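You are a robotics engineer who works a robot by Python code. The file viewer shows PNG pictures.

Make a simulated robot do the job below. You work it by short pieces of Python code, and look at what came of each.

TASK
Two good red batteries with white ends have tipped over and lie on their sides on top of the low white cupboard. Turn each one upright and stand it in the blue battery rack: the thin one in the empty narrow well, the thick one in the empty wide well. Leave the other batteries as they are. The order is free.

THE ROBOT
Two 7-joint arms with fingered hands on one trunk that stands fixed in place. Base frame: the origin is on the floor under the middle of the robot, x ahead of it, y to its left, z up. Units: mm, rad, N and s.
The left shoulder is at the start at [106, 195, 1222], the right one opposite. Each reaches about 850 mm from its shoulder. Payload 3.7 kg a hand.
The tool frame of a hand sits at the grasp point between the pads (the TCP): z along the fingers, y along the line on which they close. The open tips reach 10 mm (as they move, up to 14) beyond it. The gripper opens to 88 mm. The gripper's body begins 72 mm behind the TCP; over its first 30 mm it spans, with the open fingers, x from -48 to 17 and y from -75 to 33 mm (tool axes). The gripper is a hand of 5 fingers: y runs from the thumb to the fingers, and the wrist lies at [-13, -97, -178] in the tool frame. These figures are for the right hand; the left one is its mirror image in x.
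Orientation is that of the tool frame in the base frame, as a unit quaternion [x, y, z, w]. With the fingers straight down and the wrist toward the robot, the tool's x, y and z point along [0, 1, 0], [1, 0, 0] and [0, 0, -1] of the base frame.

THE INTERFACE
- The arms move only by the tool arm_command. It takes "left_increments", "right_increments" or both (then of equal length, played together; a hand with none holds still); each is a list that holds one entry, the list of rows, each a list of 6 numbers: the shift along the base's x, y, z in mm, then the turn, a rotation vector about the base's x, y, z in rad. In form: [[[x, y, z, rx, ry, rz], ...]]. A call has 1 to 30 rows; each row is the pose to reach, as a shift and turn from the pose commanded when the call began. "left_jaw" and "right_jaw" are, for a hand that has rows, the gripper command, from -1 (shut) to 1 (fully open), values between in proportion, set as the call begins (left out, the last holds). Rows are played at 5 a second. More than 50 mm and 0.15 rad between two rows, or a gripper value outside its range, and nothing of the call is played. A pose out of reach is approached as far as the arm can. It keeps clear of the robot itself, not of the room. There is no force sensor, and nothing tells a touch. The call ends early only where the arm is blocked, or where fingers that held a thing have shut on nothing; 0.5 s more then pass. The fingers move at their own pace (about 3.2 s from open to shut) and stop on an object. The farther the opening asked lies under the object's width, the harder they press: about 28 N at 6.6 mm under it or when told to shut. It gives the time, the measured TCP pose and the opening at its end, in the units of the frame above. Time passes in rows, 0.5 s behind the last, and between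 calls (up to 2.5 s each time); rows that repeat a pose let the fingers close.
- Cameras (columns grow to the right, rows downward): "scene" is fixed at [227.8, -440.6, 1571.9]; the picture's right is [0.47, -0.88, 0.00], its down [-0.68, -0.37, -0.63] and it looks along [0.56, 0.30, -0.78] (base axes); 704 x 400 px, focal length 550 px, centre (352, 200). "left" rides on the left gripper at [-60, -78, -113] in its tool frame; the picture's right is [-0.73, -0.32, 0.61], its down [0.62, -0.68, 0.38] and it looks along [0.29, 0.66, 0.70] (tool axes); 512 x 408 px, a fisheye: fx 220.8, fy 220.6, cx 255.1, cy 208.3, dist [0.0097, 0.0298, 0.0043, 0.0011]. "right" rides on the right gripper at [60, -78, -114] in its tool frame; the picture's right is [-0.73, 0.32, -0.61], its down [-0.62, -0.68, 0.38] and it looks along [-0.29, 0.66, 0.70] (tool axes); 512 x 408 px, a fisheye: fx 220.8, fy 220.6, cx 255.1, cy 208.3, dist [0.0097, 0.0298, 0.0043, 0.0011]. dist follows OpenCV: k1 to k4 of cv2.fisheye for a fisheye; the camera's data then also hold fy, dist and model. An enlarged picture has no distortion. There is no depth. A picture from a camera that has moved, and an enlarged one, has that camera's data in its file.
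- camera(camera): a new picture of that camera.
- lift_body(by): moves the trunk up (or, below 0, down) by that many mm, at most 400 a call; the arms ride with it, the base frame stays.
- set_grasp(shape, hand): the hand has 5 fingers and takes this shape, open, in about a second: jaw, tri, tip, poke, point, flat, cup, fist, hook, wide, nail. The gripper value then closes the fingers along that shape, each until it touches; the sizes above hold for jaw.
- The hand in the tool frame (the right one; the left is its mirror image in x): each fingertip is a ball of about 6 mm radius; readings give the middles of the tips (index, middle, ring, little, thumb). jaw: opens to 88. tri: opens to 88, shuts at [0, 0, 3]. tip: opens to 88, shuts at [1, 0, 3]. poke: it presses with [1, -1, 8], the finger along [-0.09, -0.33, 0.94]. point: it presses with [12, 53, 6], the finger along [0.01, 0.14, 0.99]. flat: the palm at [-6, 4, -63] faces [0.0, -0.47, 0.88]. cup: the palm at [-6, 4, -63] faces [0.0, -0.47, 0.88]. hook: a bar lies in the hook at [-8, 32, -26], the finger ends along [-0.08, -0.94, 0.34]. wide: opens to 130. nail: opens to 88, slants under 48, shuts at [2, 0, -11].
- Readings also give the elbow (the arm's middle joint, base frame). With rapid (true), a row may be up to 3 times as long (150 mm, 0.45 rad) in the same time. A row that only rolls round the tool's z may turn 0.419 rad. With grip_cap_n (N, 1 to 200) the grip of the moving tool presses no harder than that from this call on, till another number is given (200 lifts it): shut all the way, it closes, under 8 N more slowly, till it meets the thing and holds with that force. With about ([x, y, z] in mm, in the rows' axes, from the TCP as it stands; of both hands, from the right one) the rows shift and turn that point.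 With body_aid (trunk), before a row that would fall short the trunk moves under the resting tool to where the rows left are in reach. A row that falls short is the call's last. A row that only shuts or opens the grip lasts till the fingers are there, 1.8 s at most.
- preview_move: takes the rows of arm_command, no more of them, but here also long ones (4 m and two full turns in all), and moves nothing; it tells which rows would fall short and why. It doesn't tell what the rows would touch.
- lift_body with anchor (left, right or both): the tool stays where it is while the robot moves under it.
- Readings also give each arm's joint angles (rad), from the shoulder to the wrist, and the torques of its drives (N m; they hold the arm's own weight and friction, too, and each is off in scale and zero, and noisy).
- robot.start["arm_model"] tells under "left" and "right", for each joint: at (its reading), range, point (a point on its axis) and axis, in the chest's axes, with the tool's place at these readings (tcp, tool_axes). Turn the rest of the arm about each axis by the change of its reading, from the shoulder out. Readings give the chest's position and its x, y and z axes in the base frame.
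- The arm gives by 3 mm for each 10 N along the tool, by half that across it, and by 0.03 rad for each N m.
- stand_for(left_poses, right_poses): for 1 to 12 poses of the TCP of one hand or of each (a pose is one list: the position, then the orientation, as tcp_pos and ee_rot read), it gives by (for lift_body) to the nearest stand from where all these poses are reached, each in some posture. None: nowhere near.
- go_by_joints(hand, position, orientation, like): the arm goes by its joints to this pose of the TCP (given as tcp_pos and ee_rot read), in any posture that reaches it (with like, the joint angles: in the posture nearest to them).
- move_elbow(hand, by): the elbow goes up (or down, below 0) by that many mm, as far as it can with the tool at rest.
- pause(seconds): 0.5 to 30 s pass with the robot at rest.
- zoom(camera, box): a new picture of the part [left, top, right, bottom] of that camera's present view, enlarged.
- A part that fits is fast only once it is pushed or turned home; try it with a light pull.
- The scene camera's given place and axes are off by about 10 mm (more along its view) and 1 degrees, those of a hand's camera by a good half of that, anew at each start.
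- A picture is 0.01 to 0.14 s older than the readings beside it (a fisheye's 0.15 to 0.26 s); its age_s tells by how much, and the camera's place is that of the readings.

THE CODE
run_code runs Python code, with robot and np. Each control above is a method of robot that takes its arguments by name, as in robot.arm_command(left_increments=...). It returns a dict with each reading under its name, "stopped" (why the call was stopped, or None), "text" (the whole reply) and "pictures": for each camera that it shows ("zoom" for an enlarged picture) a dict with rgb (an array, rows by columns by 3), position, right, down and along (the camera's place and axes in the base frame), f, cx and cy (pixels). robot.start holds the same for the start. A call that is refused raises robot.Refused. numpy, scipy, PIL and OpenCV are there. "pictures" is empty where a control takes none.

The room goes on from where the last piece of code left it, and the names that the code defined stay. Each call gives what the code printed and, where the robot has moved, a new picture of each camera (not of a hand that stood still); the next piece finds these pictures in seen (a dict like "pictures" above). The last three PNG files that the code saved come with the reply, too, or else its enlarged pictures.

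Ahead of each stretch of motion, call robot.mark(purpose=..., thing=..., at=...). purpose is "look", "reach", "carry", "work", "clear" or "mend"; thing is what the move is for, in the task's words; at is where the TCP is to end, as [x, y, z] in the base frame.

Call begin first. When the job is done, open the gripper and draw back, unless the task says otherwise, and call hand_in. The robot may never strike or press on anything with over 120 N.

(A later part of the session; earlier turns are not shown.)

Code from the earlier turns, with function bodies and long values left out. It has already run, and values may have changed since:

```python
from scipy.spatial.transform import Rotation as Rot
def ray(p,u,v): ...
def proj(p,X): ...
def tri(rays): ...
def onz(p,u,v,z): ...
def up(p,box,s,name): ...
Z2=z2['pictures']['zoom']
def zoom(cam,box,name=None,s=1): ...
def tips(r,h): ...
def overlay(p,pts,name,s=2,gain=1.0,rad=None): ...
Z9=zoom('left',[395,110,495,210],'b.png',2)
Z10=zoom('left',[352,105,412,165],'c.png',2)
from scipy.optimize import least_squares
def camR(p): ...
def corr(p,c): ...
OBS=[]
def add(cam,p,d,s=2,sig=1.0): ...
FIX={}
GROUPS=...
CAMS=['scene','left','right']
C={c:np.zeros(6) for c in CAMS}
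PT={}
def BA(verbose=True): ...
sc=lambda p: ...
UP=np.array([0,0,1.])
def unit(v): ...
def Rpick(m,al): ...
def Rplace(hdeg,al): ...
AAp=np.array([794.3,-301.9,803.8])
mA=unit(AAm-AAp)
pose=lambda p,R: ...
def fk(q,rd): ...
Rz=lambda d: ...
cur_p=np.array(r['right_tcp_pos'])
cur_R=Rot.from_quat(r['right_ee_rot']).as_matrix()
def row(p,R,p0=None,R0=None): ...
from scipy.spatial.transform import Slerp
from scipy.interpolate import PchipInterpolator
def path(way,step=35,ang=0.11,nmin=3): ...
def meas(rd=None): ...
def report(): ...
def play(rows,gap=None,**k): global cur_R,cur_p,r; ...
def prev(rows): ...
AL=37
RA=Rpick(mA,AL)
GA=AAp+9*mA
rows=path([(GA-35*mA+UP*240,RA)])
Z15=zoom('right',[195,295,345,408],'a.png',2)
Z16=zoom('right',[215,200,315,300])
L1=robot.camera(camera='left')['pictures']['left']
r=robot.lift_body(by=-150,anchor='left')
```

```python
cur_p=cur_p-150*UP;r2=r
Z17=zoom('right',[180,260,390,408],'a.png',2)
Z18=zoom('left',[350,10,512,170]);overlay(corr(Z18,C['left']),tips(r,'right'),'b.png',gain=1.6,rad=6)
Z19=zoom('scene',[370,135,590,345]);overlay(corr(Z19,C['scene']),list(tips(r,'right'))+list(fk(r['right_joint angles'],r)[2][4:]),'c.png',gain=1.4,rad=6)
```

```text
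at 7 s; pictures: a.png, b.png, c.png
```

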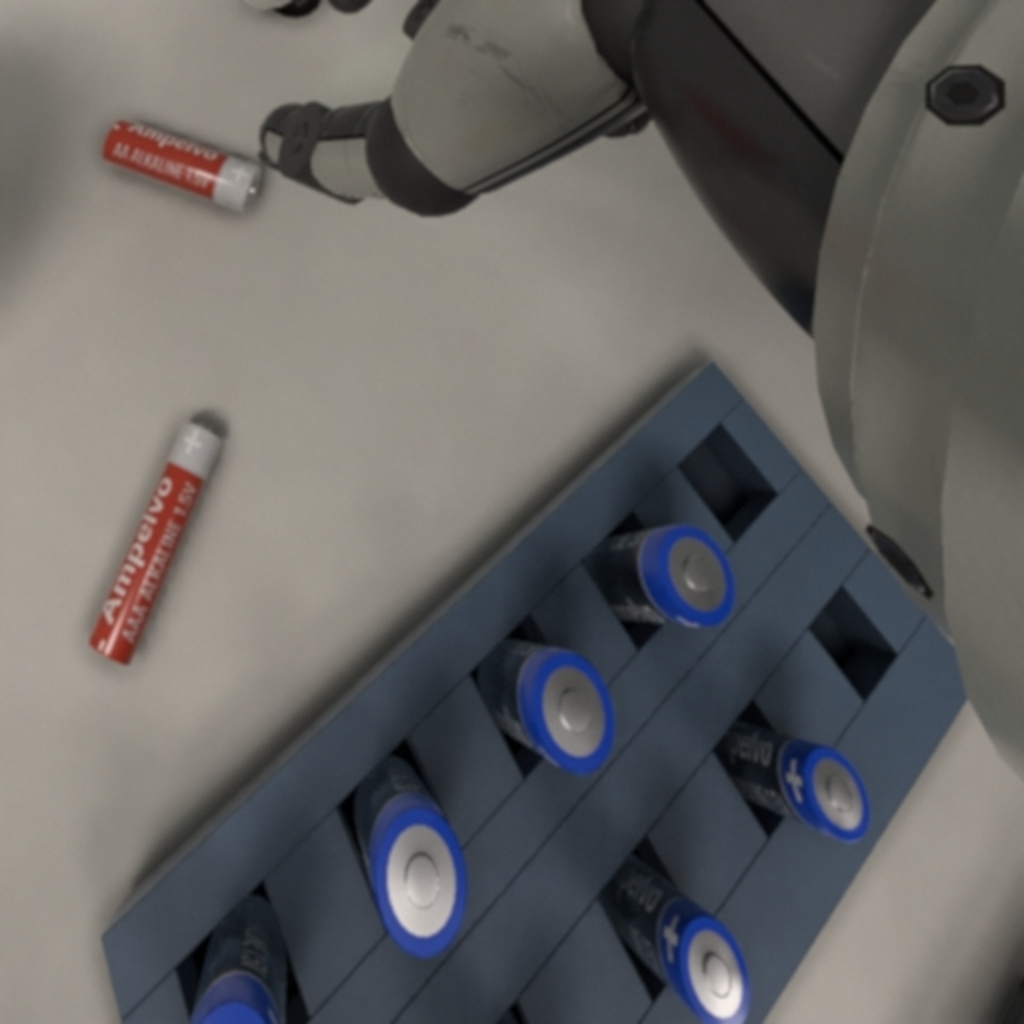

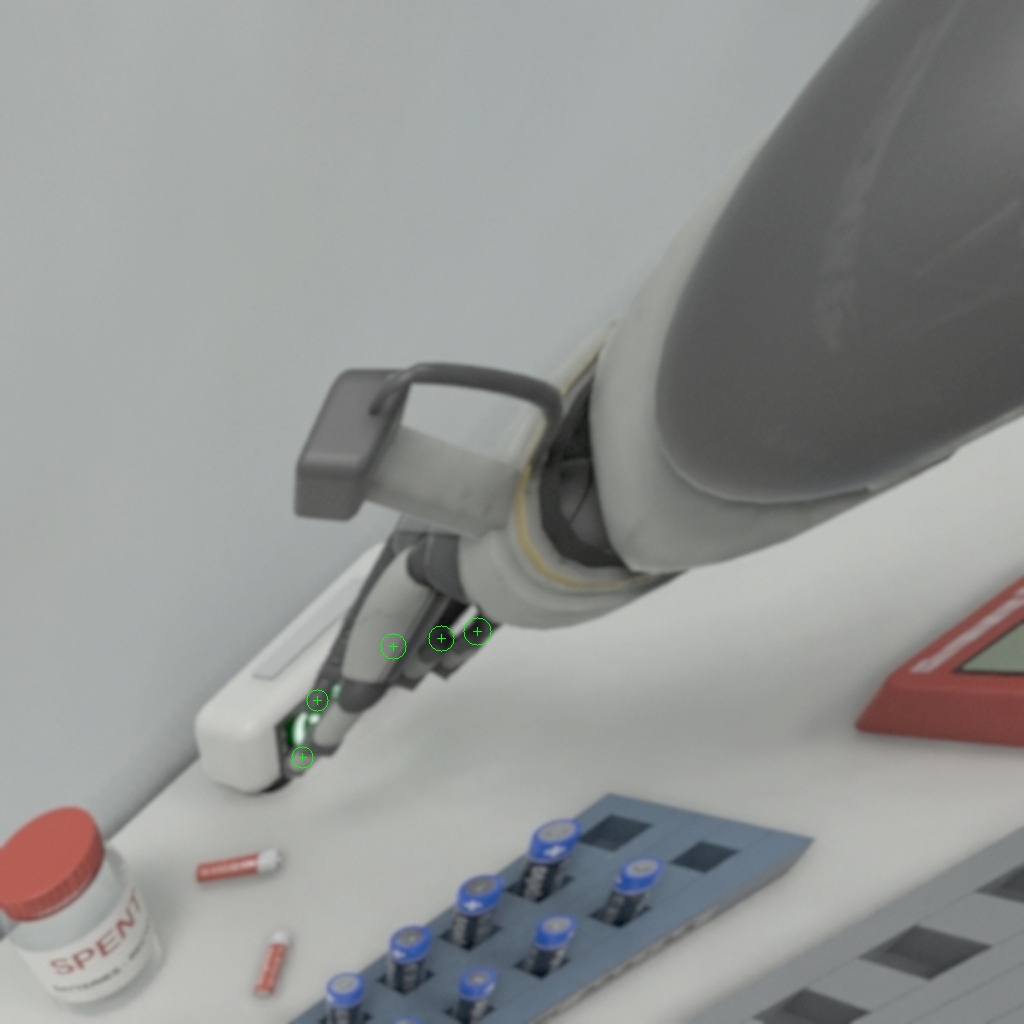

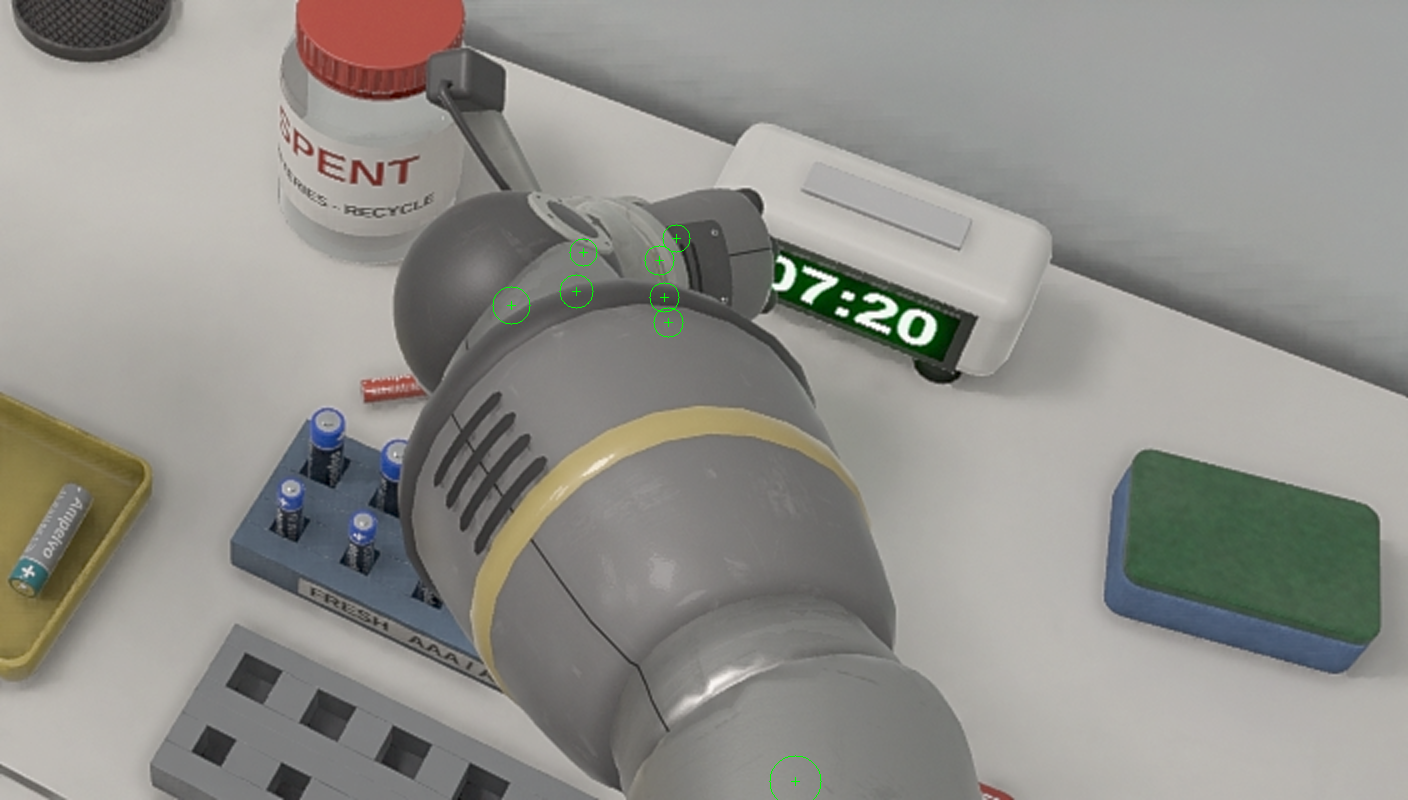

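```python
add('right',Z17,{'A2':(423,881),'A3':(574,710),'A4':(701,573),'a4':(841,795),'a3':(719,973),'w1':(678,465),'w2':(722,422),'w3':(779,494),'w4':(735,542),'n1':(809,627),'n2':(843,585),'n3':(898,655),'n4':(865,701),'cBR':(711,360),'cBL':(102,937),'AAAm':(109,652),'AAp':(254,189)},sig=1.2)
BA(['AAp','AAAm','wide','narrow','A4','A1','a4','bFR'])
Z20=zoom('left',[385,55,445,115]);overlay(corr(Z20,C['left']),tips(r,'right'),'b.png',gain=1.6,rad=6)
Z21=zoom('right',[180,250,240,310],'a.png',2)
Z22=zoom('left',[435,108,500,173],'c.png',2)
print(Z20['position'],Z9['position'],camR(Z20),camR(Z9))
```

```text
scene rms 0.42 []
right rms 0.37 []
left rms 0.55 []
left rms 0.56 []
scene rms 0.2 []
scene rms 0.18 []
left rms 0.38 []
scene rms 0.31 []
right rms 0.58 []
scene rms 0.54 []
left rms 0.54 []
right rms 0.4 []
right rms 0.45 []
scene [-4.354  8.335 17.607  0.    -0.016 -0.001] [2.492 2.528 1.019 0.003 0.003 0.001]
left [ 0.149  0.528 11.91  -0.002  0.004  0.005] [0.599 0.683 0.881 0.003 0.003 0.002]
right [ 1.383 -0.382 -7.616  0.     0.001  0.002] [0.547 0.558 0.792 0.001 0.002 0.002]
AAp [ 793.3 -303.3  803.9] [1.  0.5 1.3]
AAAm [ 719.2 -229.1  802.3] [0.8 0.5 1.3]
wide [ 667.4 -365.   816.8] [0.8 0.5 1.1]
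narrow [ 635.5 -364.9  816.7] [0.7 0.5 1.1]
A4 [ 667.7 -332.7  851.3] [0.7 0.4 1. ]
A1 [ 668.1 -236.6  851.3] [0.7 0.4 1. ]
a4 [ 635.7 -332.6  845.2] [0.7 0.4 1. ]
bFR [ 617.6 -382.8  798.2] [1.1 0.5 1.8]
[ 517.  -114.  1145.7] [ 517.6 -114.6 1144.3] [[-0.321 -0.681  0.658]
 [-0.726  0.623  0.291]
 [-0.608 -0.385 -0.695]] [[-0.321 -0.683  0.656]
 [-0.726  0.622  0.292]
 [-0.608 -0.383 -0.696]]
at 7 s; pictures: b.png, a.png, c.png
```

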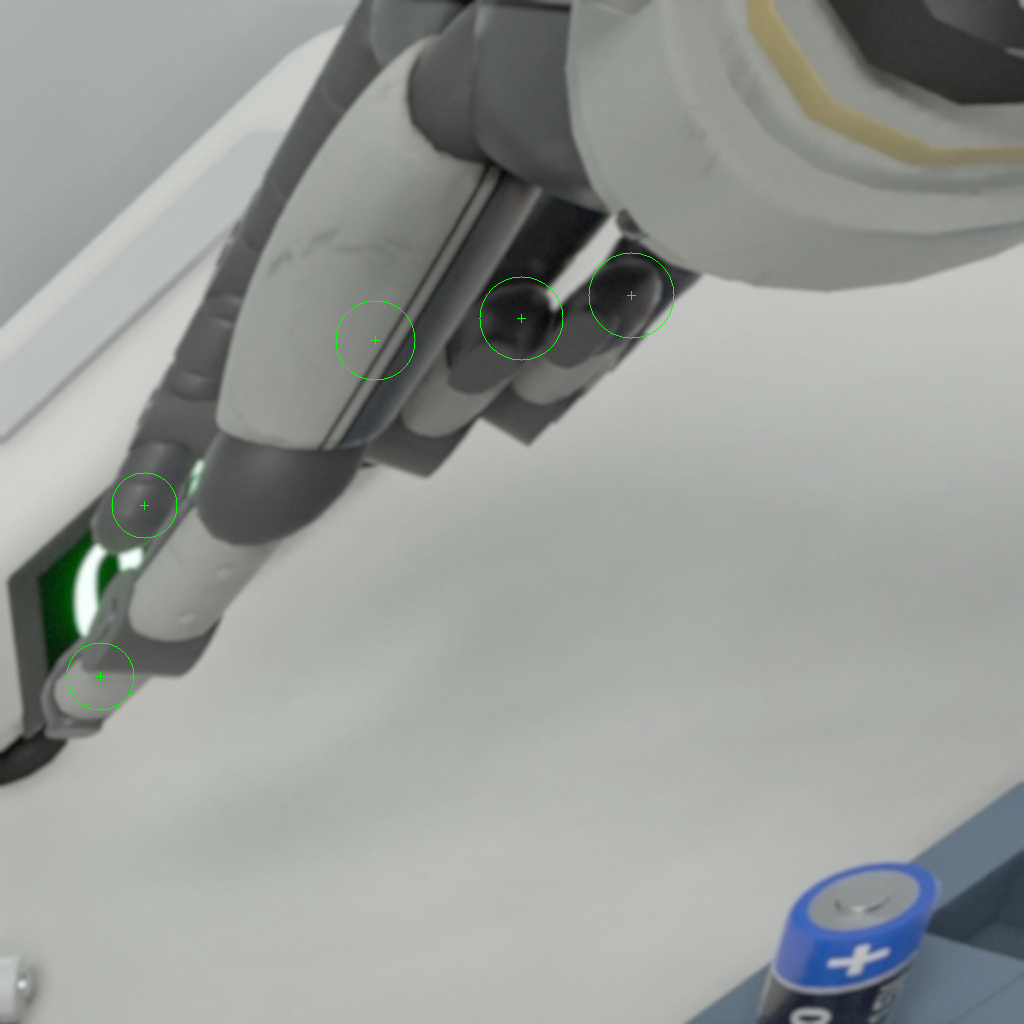

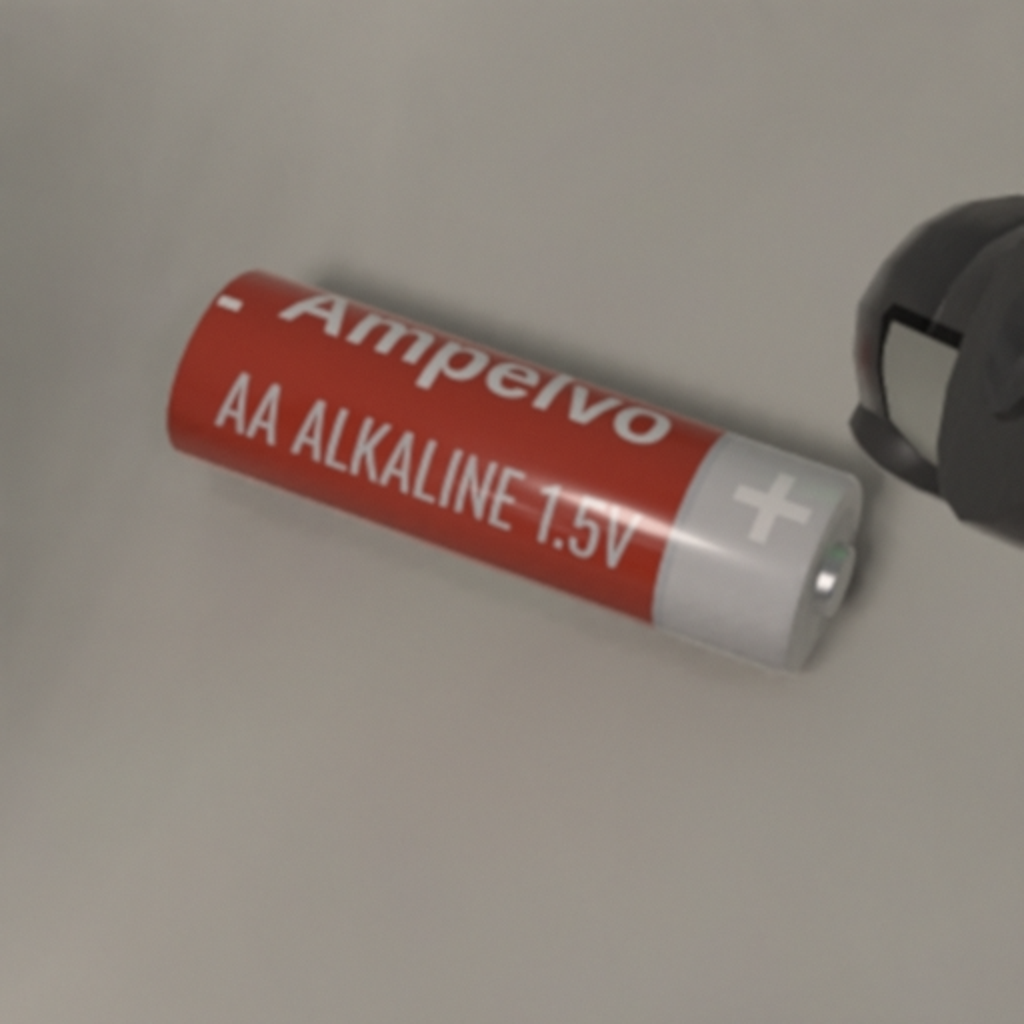

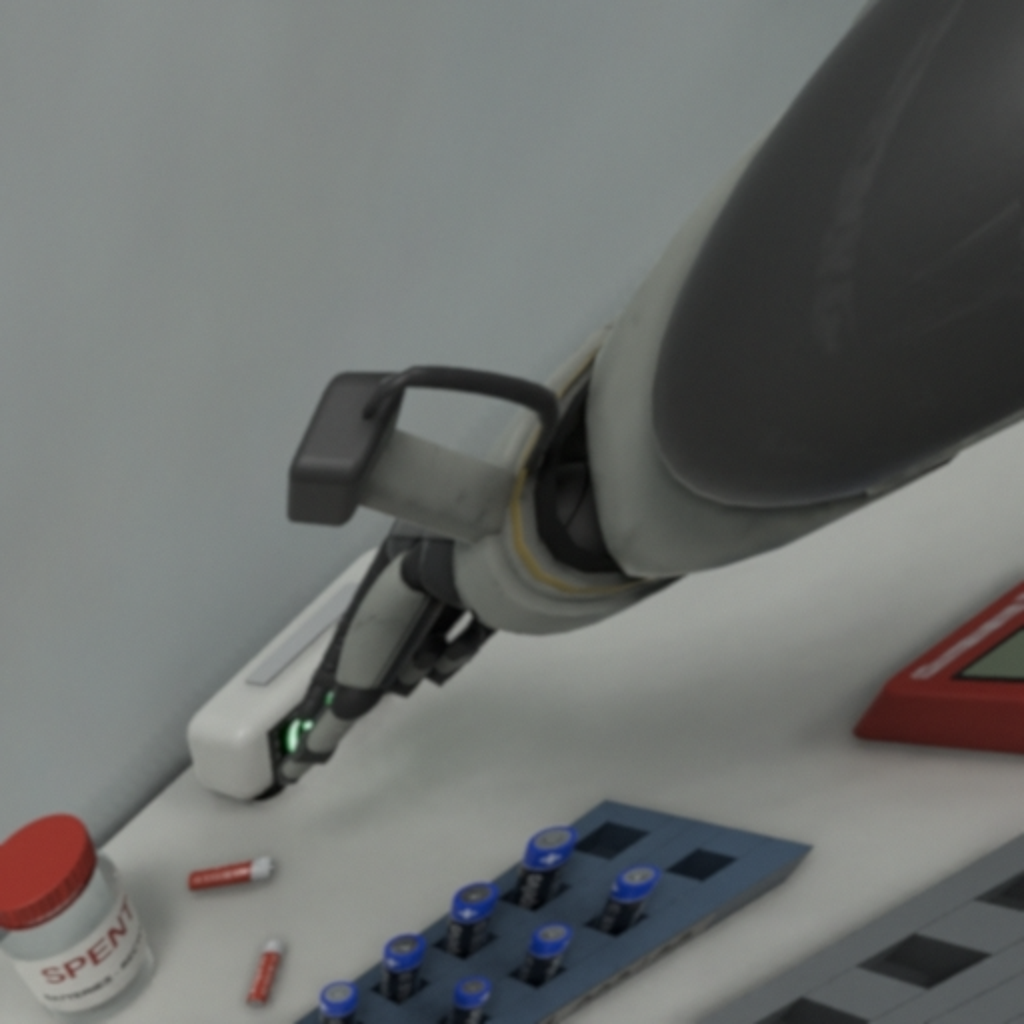

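```python
for k in('A4','AAp'):print(k,2*proj(corr(Z20,C['left']),PT[k]))
Z23=zoom('right',[222,200,312,295]);overlay(corr(Z23,C['right']),tips(r,'right'),'a.png',gain=1.6,rad=6)
Z24=zoom('left',[378,78,414,114]);overlay(corr(Z24,C['left']),tips(r,'right'),'b.png',gain=1.6,rad=6)
Z25=zoom('left',[405,110,480,185]);overlay(corr(Z25,C['left']),list(PT.values()),'c.png',gain=1.3)
print(Z25['f'])
```

```text
A4 [[871.957 892.485]]
AAp [[ 24.659 982.525]]
630.2
at 7 s; pictures: a.png, b.png, c.png
```

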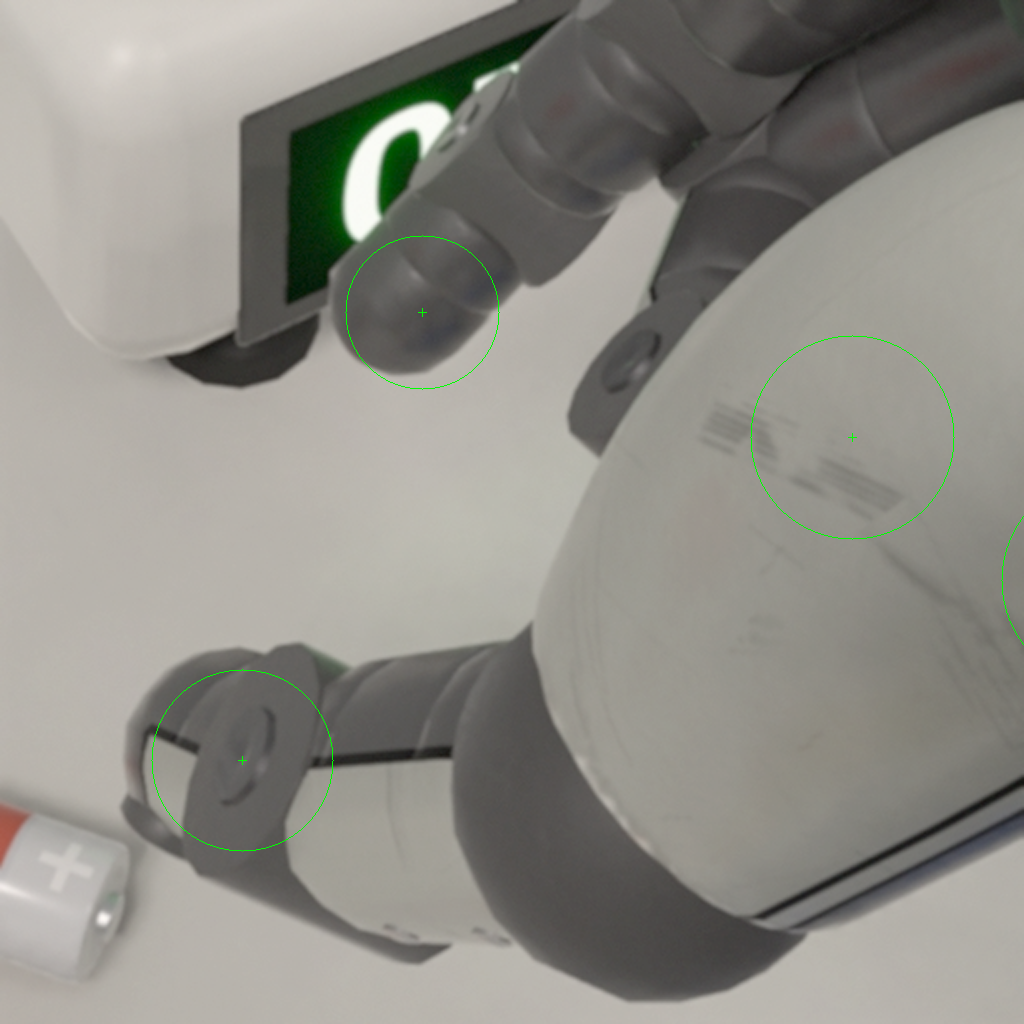

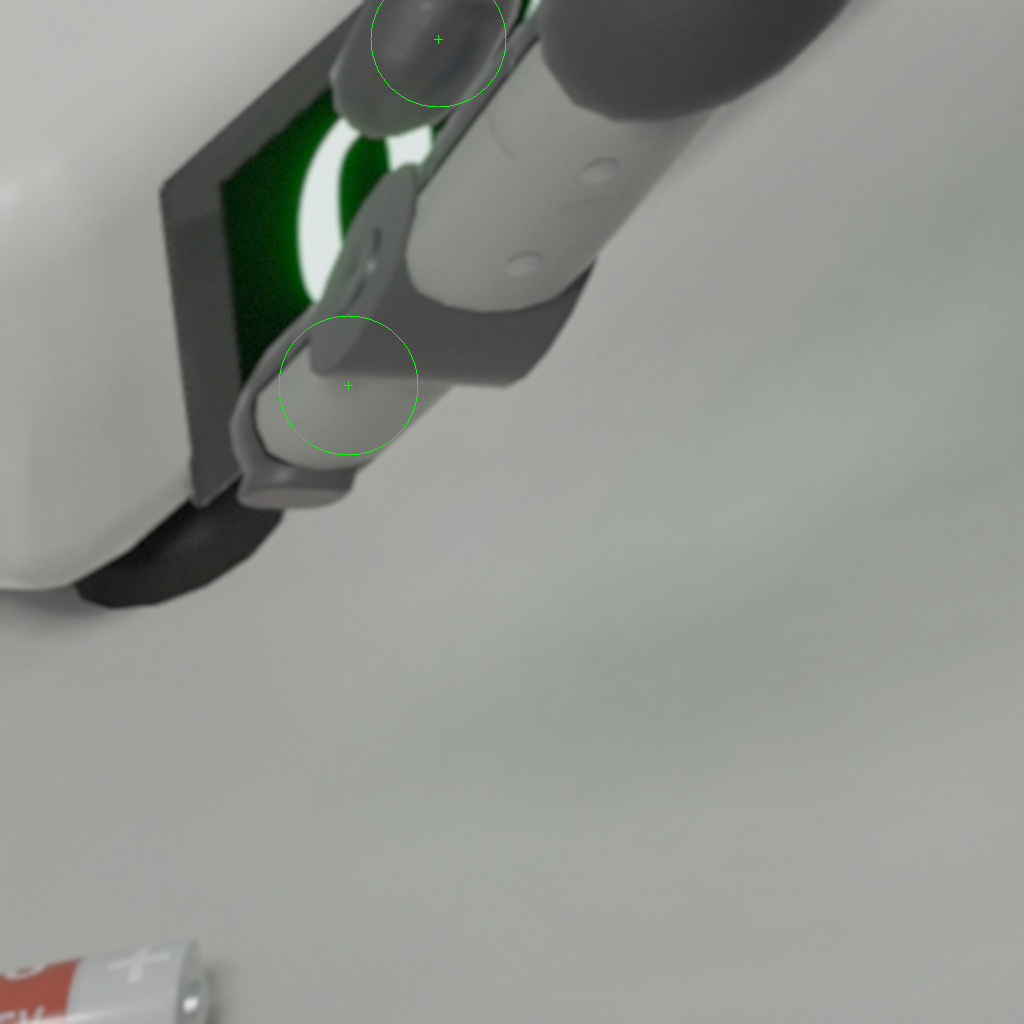

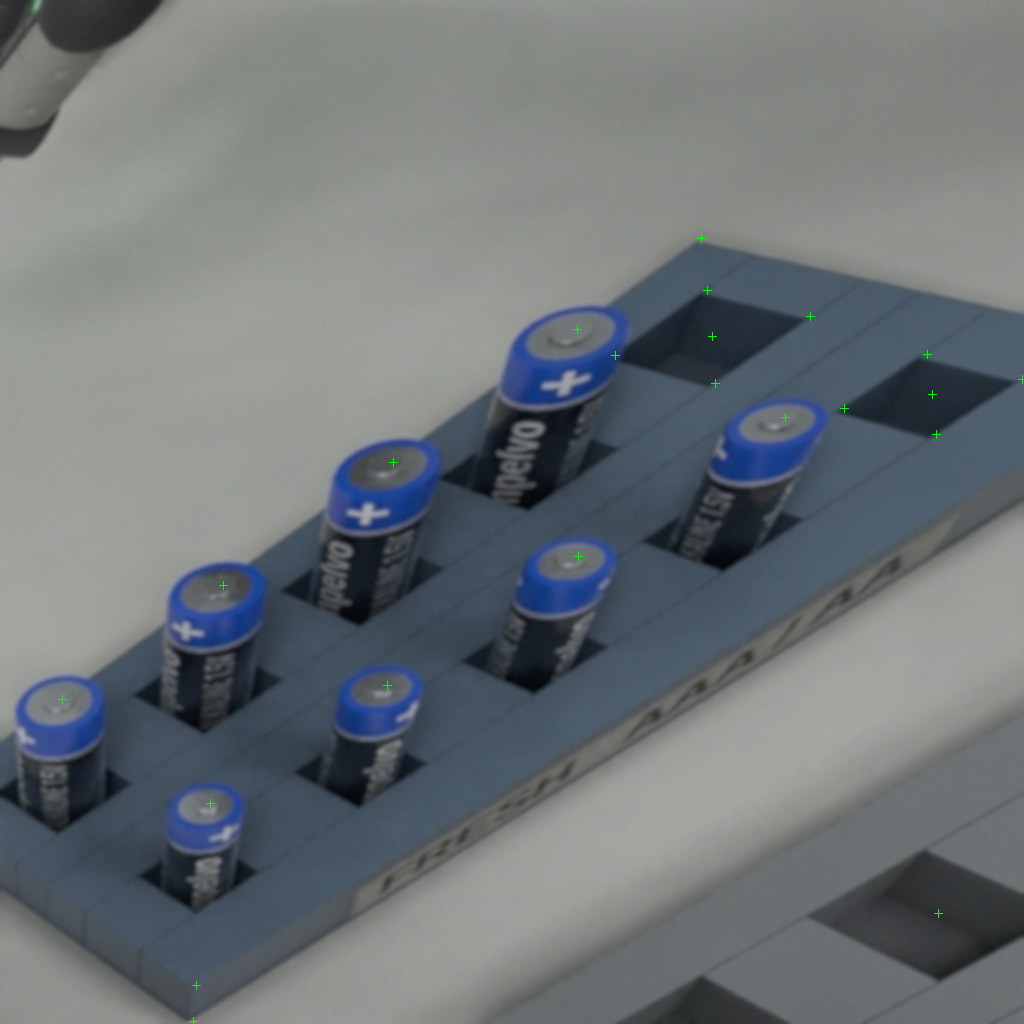

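```python
EP={}
def key(cam,p): return (cam,)+tuple(np.round(p['position'],1))
def findkey(cam,p,keys):
    for k in keys:
        if k[0]==cam and np.linalg.norm(np.array(k[1:])-p['position'])<0.35: return k
def cc(cam,p):
    k=findkey(cam,p,EP);return corr(p,C[cam]+(EP[k] if k else 0))
def BA(verbose=()):
    names=sorted({o[2] for o in OBS if o[2] not in FIX})
    for n in names:
        if n not in PT: PT[n]=tri([ray(corr(o[1],C[o[0]]),o[3],o[4]) for o in OBS if o[2]==n])[0]
    keys=[];byp={};pk={}
    for o in OBS:
        byp.setdefault(id(o[1]),[]).append(o)
        if o[0]!='scene':
            if not findkey(o[0],o[1],keys): keys.append(key(o[0],o[1]))
            pk[id(o[1])]=findkey(o[0],o[1],keys)
    x0=np.concatenate([C[c] for c in CAMS]+[PT[n] for n in names]+[np.zeros(6*len(keys))])
    def unpack(x):
        return {c:x[6*i:6*i+6] for i,c in enumerate(CAMS)},{n:x[18+3*i:21+3*i] for i,n in enumerate(names)},{k:x[18+3*len(names)+6*i:][:6] for i,k in enumerate(keys)}
    def res(x,show=False):
        c,P,E=unpack(x);P={**P,**FIX};r=[]
        for i,os_ in byp.items():
            o=os_[0];q=corr(o[1],c[o[0]]+E.get(pk.get(i),0))
            e=(proj(q,np.array([P[o[2]] for o in os_]))-np.array([o[3:5] for o in os_]))/np.array([[o[5]] for o in os_])
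            r.append(e.ravel())
            if show and np.abs(e).max()>1.6:
                print(o[0],[(a[2],b.round(1).tolist()) for a,b in zip(os_,e) if np.abs(b).max()>1.6])
        for k in CAMS: r.append(c[k]/(np.array([8,8,14,.015,.015,.015]) if k=='scene' else np.array([4,4,7,.009,.009,.009])))
        for k in keys: r.append(E[k]/np.array([.4,.4,.4,.0015,.0015,.0015]))
        for g in GROUPS:
            z=np.array([P[n][2] for n in g if n in P]);r.append((z-z.mean())/.15)
        return np.concatenate(r)
    s=least_squares(res,x0,x_scale='jac');c,P,E=unpack(s.x);C.update(c);PT.update(P);EP.clear();EP.update(E)
    sd=np.sqrt(np.diag(np.linalg.inv(s.jac.T@s.jac)));cs,Ps,_=unpack(sd)
    res(s.x,True)
    for k in CAMS:print(k,C[k])
    for n in verbose:print(n,PT[n].round(1),Ps[n].round(1))
add('left',Z25,{'A1':(60,701),'A2':(218,589),'A3':(387,465),'A4':(569,333),'a1':(206,805),'a2':(382,688),'a3':(571,559),'a4':(777,420),'w2':(702,294),'w3':(804,319),'w4':(709,387),'n1':(838,410),'n2':(920,356),'n3':(1014,382),'n4':(928,437),'cBR':(697,241)})
add('left',Z24,{'AAp':(196,1003)},sig=2)
add('left',Z24,{'ti':(396,72),'tt':(310,412)},sig=4)
add('right',Z23,{'ti':(398,306),'tt':(226,749)},sig=4)
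add('left',Z24,{'s1':(524,265),'s2':(600,171),'k1':(222,185),'tj':(362,268)},sig=1.5)
add('right',Z23,{'s1':(401,932),'s2':(490,937),'k1':(290,133),'tj':(246,755)},sig=1.5)
BA(['AAp','AAAm','wide','narrow','A4','A1','a4','bFR','k1'])
p,R=meas()
for k in('ti','tt','tj','s1','s2'):print(k,R.T@(PT[k]-p))
for k,v in EP.items():print(k,v)
```

```text
left [('gBL', [0.7, -1.6])]
scene [-4.392  8.07  17.73  -0.    -0.016 -0.002]
left [ 0.368  0.483 11.306 -0.002  0.003  0.004]
right [ 1.268 -0.404 -7.33   0.001  0.001  0.002]
AAp [ 793.4 -303.4  803.9] [1.1 0.5 1.3]
AAAm [ 719.5 -229.1  802.1] [0.9 0.5 1.3]
wide [ 667.7 -365.   816.6] [0.8 0.5 1.2]
narrow [ 635.8 -364.9  816.6] [0.8 0.5 1.2]
A4 [ 668.1 -332.6  851.1] [0.8 0.4 1.1]
A1 [ 668.4 -236.7  851.1] [0.7 0.4 1.1]
a4 [ 636.1 -332.6  845.1] [0.7 0.4 1.1]
bFR [ 617.9 -382.8  798.2] [1.2 0.5 1.8]
k1 [ 843.6 -354.1  846.7] [2.1 1.3 2.3]
ti [ 0.982 20.28   7.232]
tt [  0.54  -19.146   6.47 ]
tj [  8.1   -28.213 -12.635]
s1 [  0.081 -35.745 -21.226]
s2 [  0.652 -37.476 -30.026]
('right', np.float64(321.4), np.float64(-376.4), np.float64(1171.9)) [ 0.209 -0.04   0.11  -0.     0.001 -0.001]
('left', np.float64(517.6), np.float64(-114.6), np.float64(1144.3)) [-0.02  -0.003  0.344 -0.    -0.     0.   ]
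('right', np.float64(708.6), np.float64(-270.6), np.float64(1172.2)) [-0.293 -0.271 -0.078  0.001 -0.001  0.   ]
('right', np.float64(709.9), np.float64(-270.0), np.float64(1022.3)) [ 0.097  0.307 -0.056 -0.001  0.001  0.   ]
('left', np.float64(517.0), np.float64(-114.0), np.float64(1145.7)) [ 0.024  0.008 -0.307 -0.     0.    -0.   ]
at 7 s; pictures: none, as the robot has not moved
```

```python
ZT=796.9
a=[onz(cc('right',Z21),215/2,360/2,804),onz(cc('scene',Z2),456,67,804),onz(cc('left',Z10),105,174,804)]
b=[onz(cc('right',Z21),826/2,571/2,804),onz(cc('scene',Z2),511,215,804),onz(cc('left',Z10),283,144,804)]
print(np.array(a),np.array(b))
AAm=np.mean(a,0);AAp=np.mean(b,0);mA=unit(AAm-AAp);print(mA,np.linalg.norm(AAm-AAp))
RA=Rpick(mA,AL);PIN=np.array([0.7,0.1,6.6]);GA=AAp+9.5*mA-RA@PIN
rows=path([(GA+25*UP-4*mA,RA),(GA+3*UP,RA,1.6)],step=25)
if prev(rows):
    robot.mark(purpose='reach',thing='thick red battery',at=GA.tolist())
    play(rows)
def zat(cam,X,half):
    p=robot.camera(camera=cam)['pictures'][cam];u=proj(cc(cam,p),X)[0]
    return zoom(cam,[int(u[0]-half),int(u[1]-half),int(u[0]+half),int(u[1]+half)])
def vis():
    p,R=meas();t=np.array(r['right_fingertips'])[[0,4]]+[0.5,1,3.1];return t@R.T+p
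Za=zat('right',AAp+15*mA,55);overlay(cc('right',Za),list(vis())+[AAp,AAm],'a.png',gain=1.5,rad=5.5)
Zb=zat('left',AAp+15*mA,22);overlay(cc('left',Zb),list(vis())+[AAp,AAm],'b.png',gain=1.5,rad=5.5)
```

```text
[[ 831.87  -271.699  804.   ]
 [ 832.126 -271.402  804.   ]
 [ 832.16  -271.831  804.   ]] [[ 794.185 -303.046  804.   ]
 [ 793.932 -302.7    804.   ]
 [ 793.45  -302.498  804.   ]]
[0.775 0.631 0.   ] 49.25891134128395
7 every row is in reach
right fingertips at the last pose, as now bent (base frame): [[811.0, -313.0, 809.0], [773.0, -316.0, 839.0], [759.0, -323.0, 836.0], [750.0, -329.0, 836.0], [786.0, -283.0, 810.0]]
t 9.1 stopped None tcp [ 797.6 -299.1  812.5] err [-0.046  0.433  0.65 ] [ 0.001 -0.004  0.   ] gap 25.4
 tips [0.2, 19.2, 4.0] [0.3, -20.3, 3.4] q [-0.616, 2.162, 0.815, 1.812, 0.52, -0.799, 2.587] tau [14.88, 4.68, 6.94, -0.78, -0.34, -0.16, 0.02] elbow [432.6, -461.2, 1101.7] chest [215.2, -0.5, 1076.3]
at 9 s; pictures: scene, right, a.png, b.png
```

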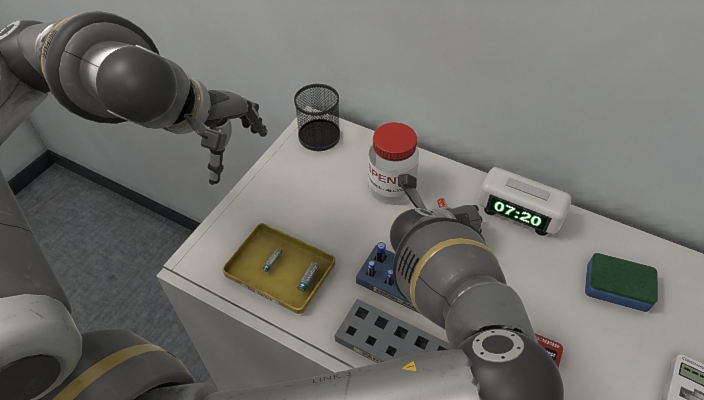

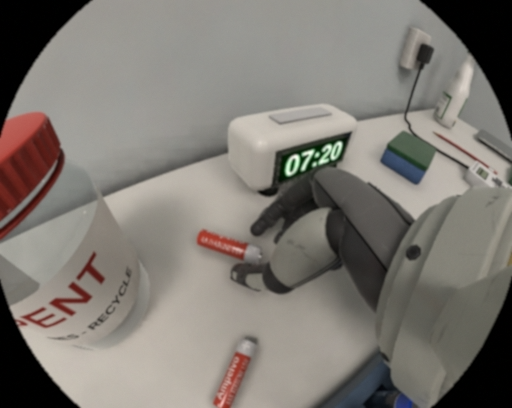

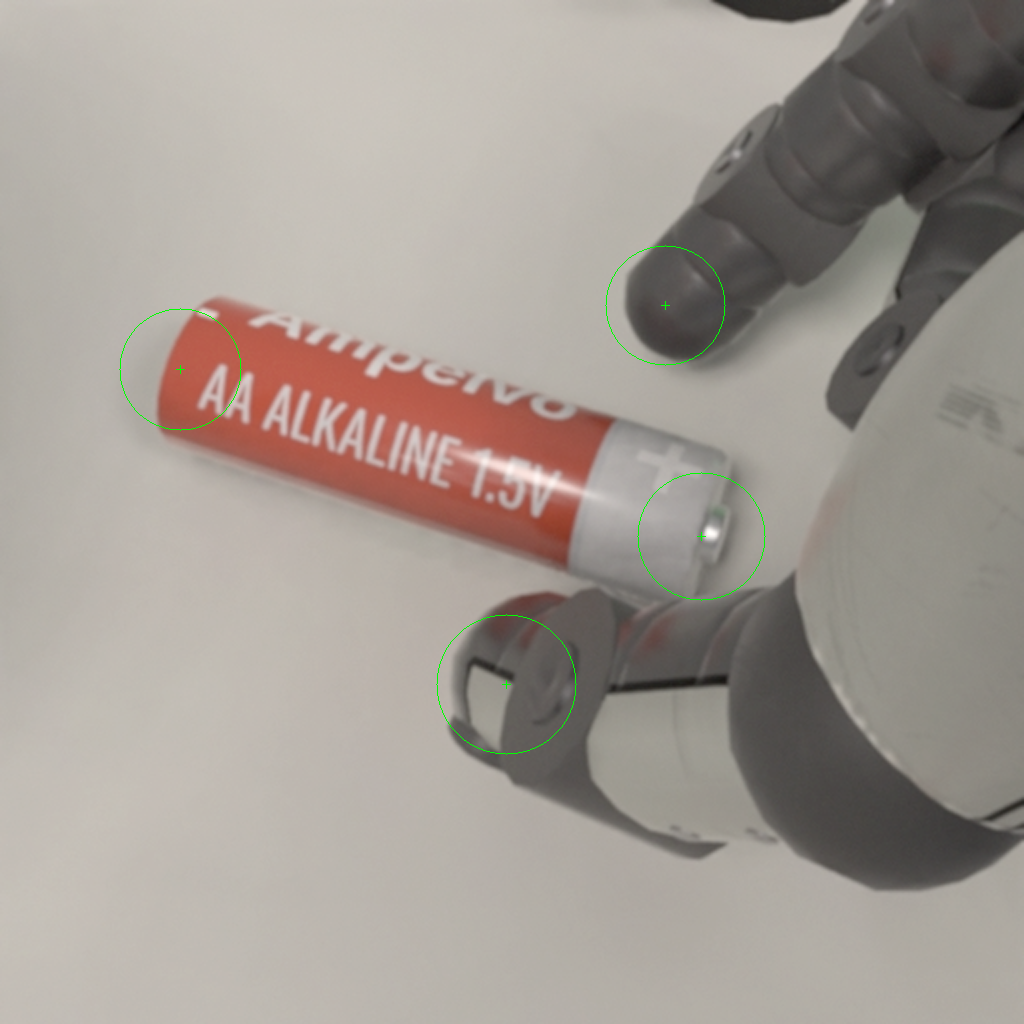

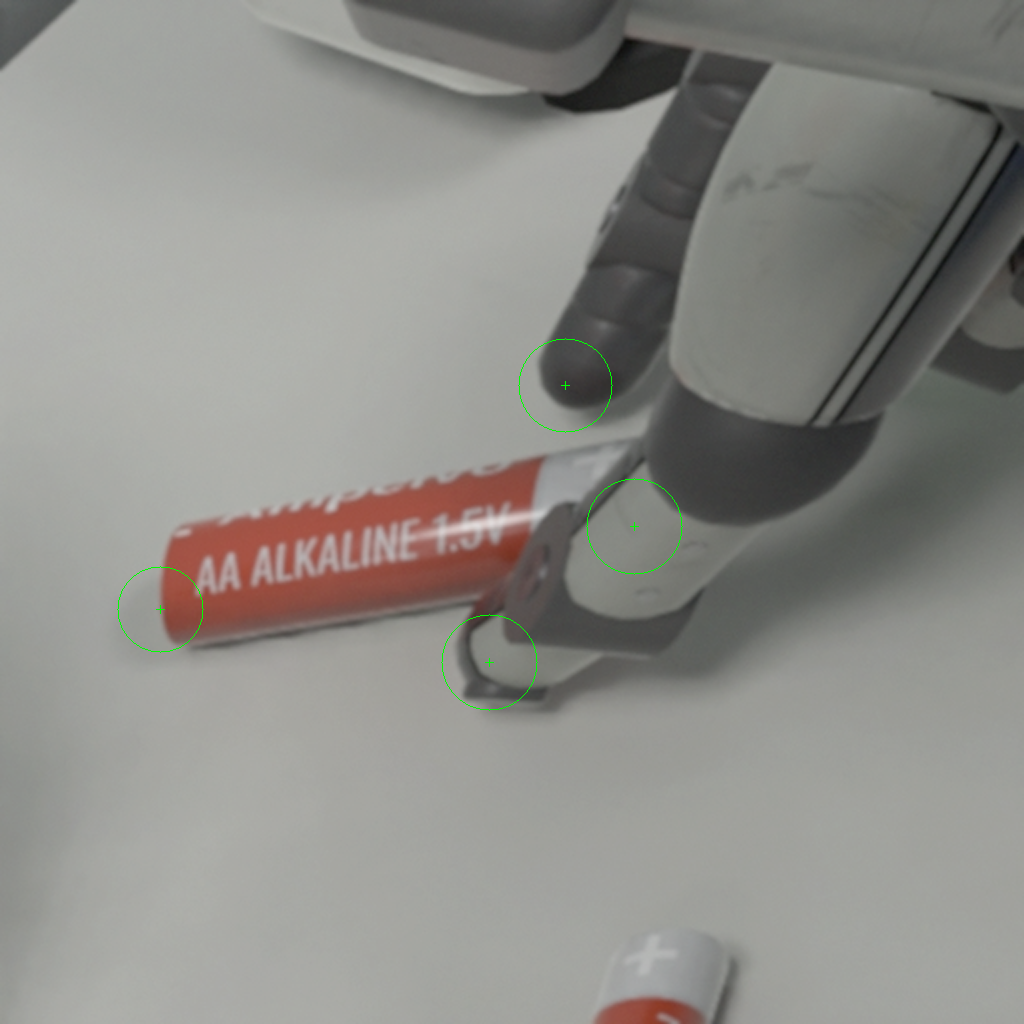

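```python
print(r['left_tcp_pos'],r['left_ee_rot'],Zb['position'],r['left_joint angles'])
play([row(GA-0.7*UP,RA)])
play([[0]*6],gap=0,grip_cap_n=12)
def look2(X,pts=(),hr=55,hl=22,rad=None):
    global Za,Zb
    Za=zat('right',X,hr);overlay(cc('right',Za),list(pts) or [X],'a.png',gain=1.5,rad=rad)
    Zb=zat('left',X,hl);overlay(cc('left',Zb),list(pts) or [X],'b.png',gain=1.5,rad=rad)
look2(AAp+15*mA,list(vis())+[AAp,AAm])
```

```text
[593.8, -55.1, 1032.5] [0.707, 0.708, 0.0, -0.001] [ 518.  -116.2 1144.8] [2.325, 0.22, -1.175, 2.039, 1.161, -2.016, 1.616]
t 9.7 stopped None tcp [ 797.7 -300.   810.7] err [ 0.054 -0.467  2.55 ] [ 0.001 -0.004  0.   ] gap 25.5
 tips [0.2, 19.2, 4.0] [0.3, -20.3, 3.4] q [-0.625, 2.164, 0.817, 1.808, 0.511, -0.796, 2.594] tau [12.8, 4.86, 6.11, -0.95, -0.17, 0.0, -0.03] elbow [433.9, -458.9, 1099.5] chest [214.6, -0.4, 1076.6]
t 11.2 stopped None tcp [ 797.1 -299.1  809.7] err [-0.546  0.433  1.55 ] [ 0.001 -0.004  0.   ] gap 7.6
 tips [6.8, 8.9, 4.9] [0.8, -12.4, 2.1] q [-0.627, 2.166, 0.817, 1.806, 0.51, -0.796, 2.594] tau [13.22, 4.01, 5.61, -0.9, -0.15, -0.29, -0.08] elbow [434.1, -457.5, 1101.7] chest [214.8, -0.3, 1076.4]
at 11 s; pictures: scene, right, a.png, b.png
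```

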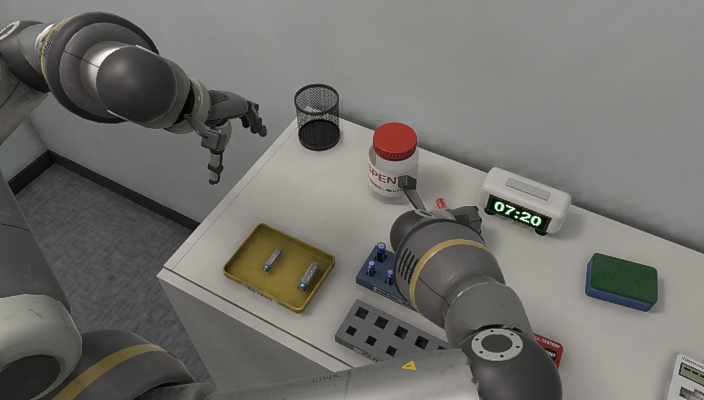

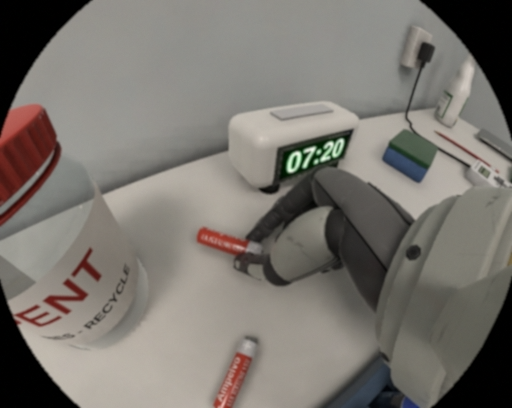

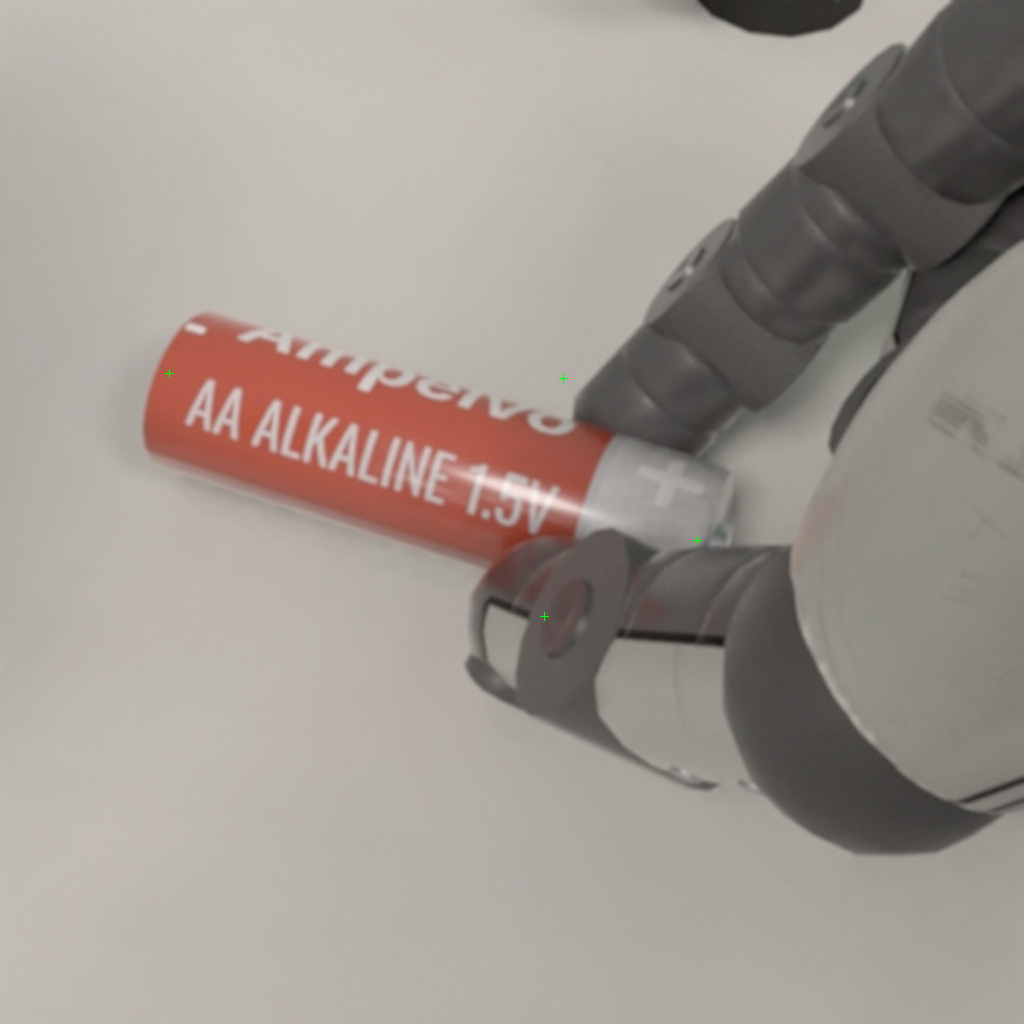

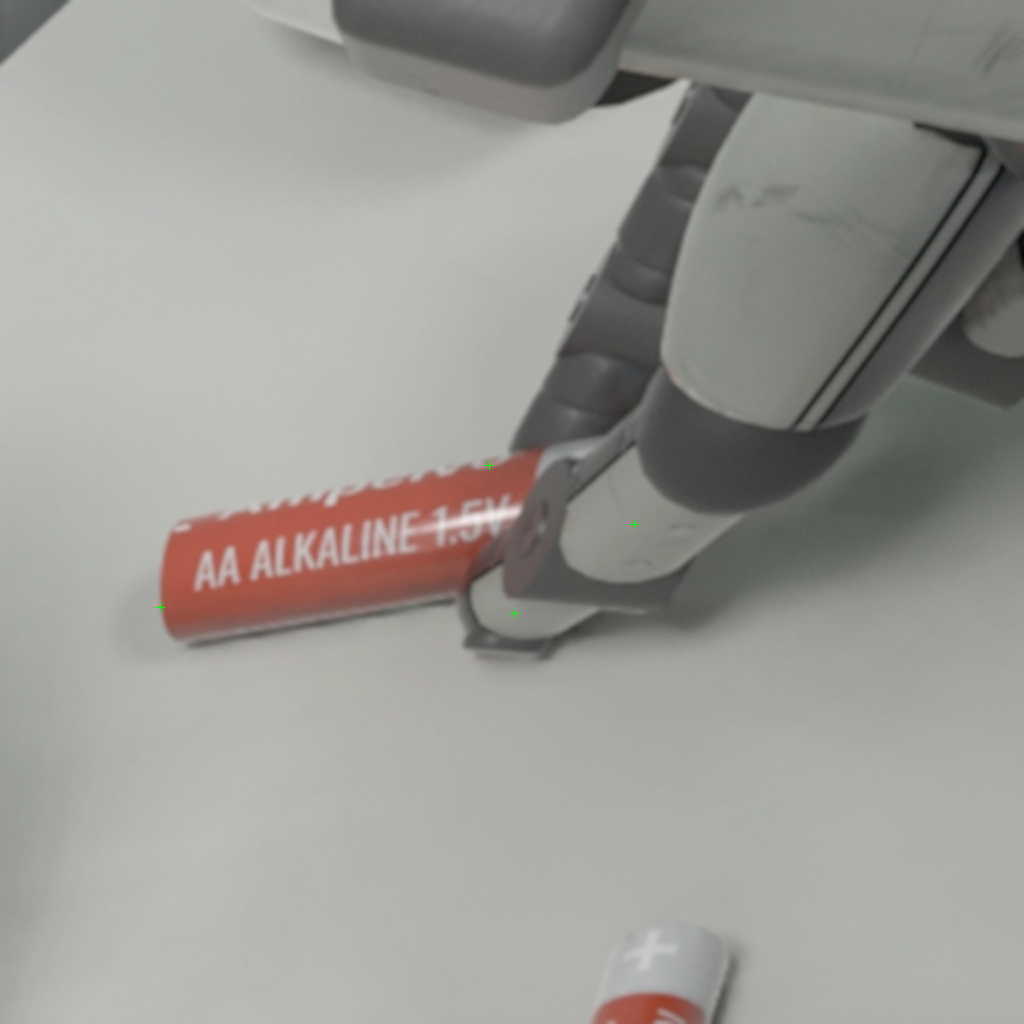

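```python
W=PT['wide'].copy()
robot.mark(purpose='carry',thing='thick red battery',at=[W[0],W[1],843])
play(path([(cur_p+35*UP,RA)],step=12))
p,R=meas();X=p+R@PIN
look2(X+8*mA,list(vis())+[X-9.5*mA,X+39.7*mA])
```

```text
t 12.7 stopped None tcp [ 796.8 -300.2  844.3] err [-0.846 -0.667  1.15 ] [ 0.    -0.002  0.   ] gap 6.1
 tips [0.7, 10.1, 3.6] [3.2, -11.7, 3.3] q [-0.531, 2.143, 0.808, 1.843, 0.609, -0.817, 2.508] tau [15.09, 4.51, 7.32, -0.68, -0.27, -0.1, -0.02] elbow [421.3, -463.4, 1116.0] chest [215.1, -0.5, 1076.3]
at 13 s; pictures: scene, right, a.png, b.png
```

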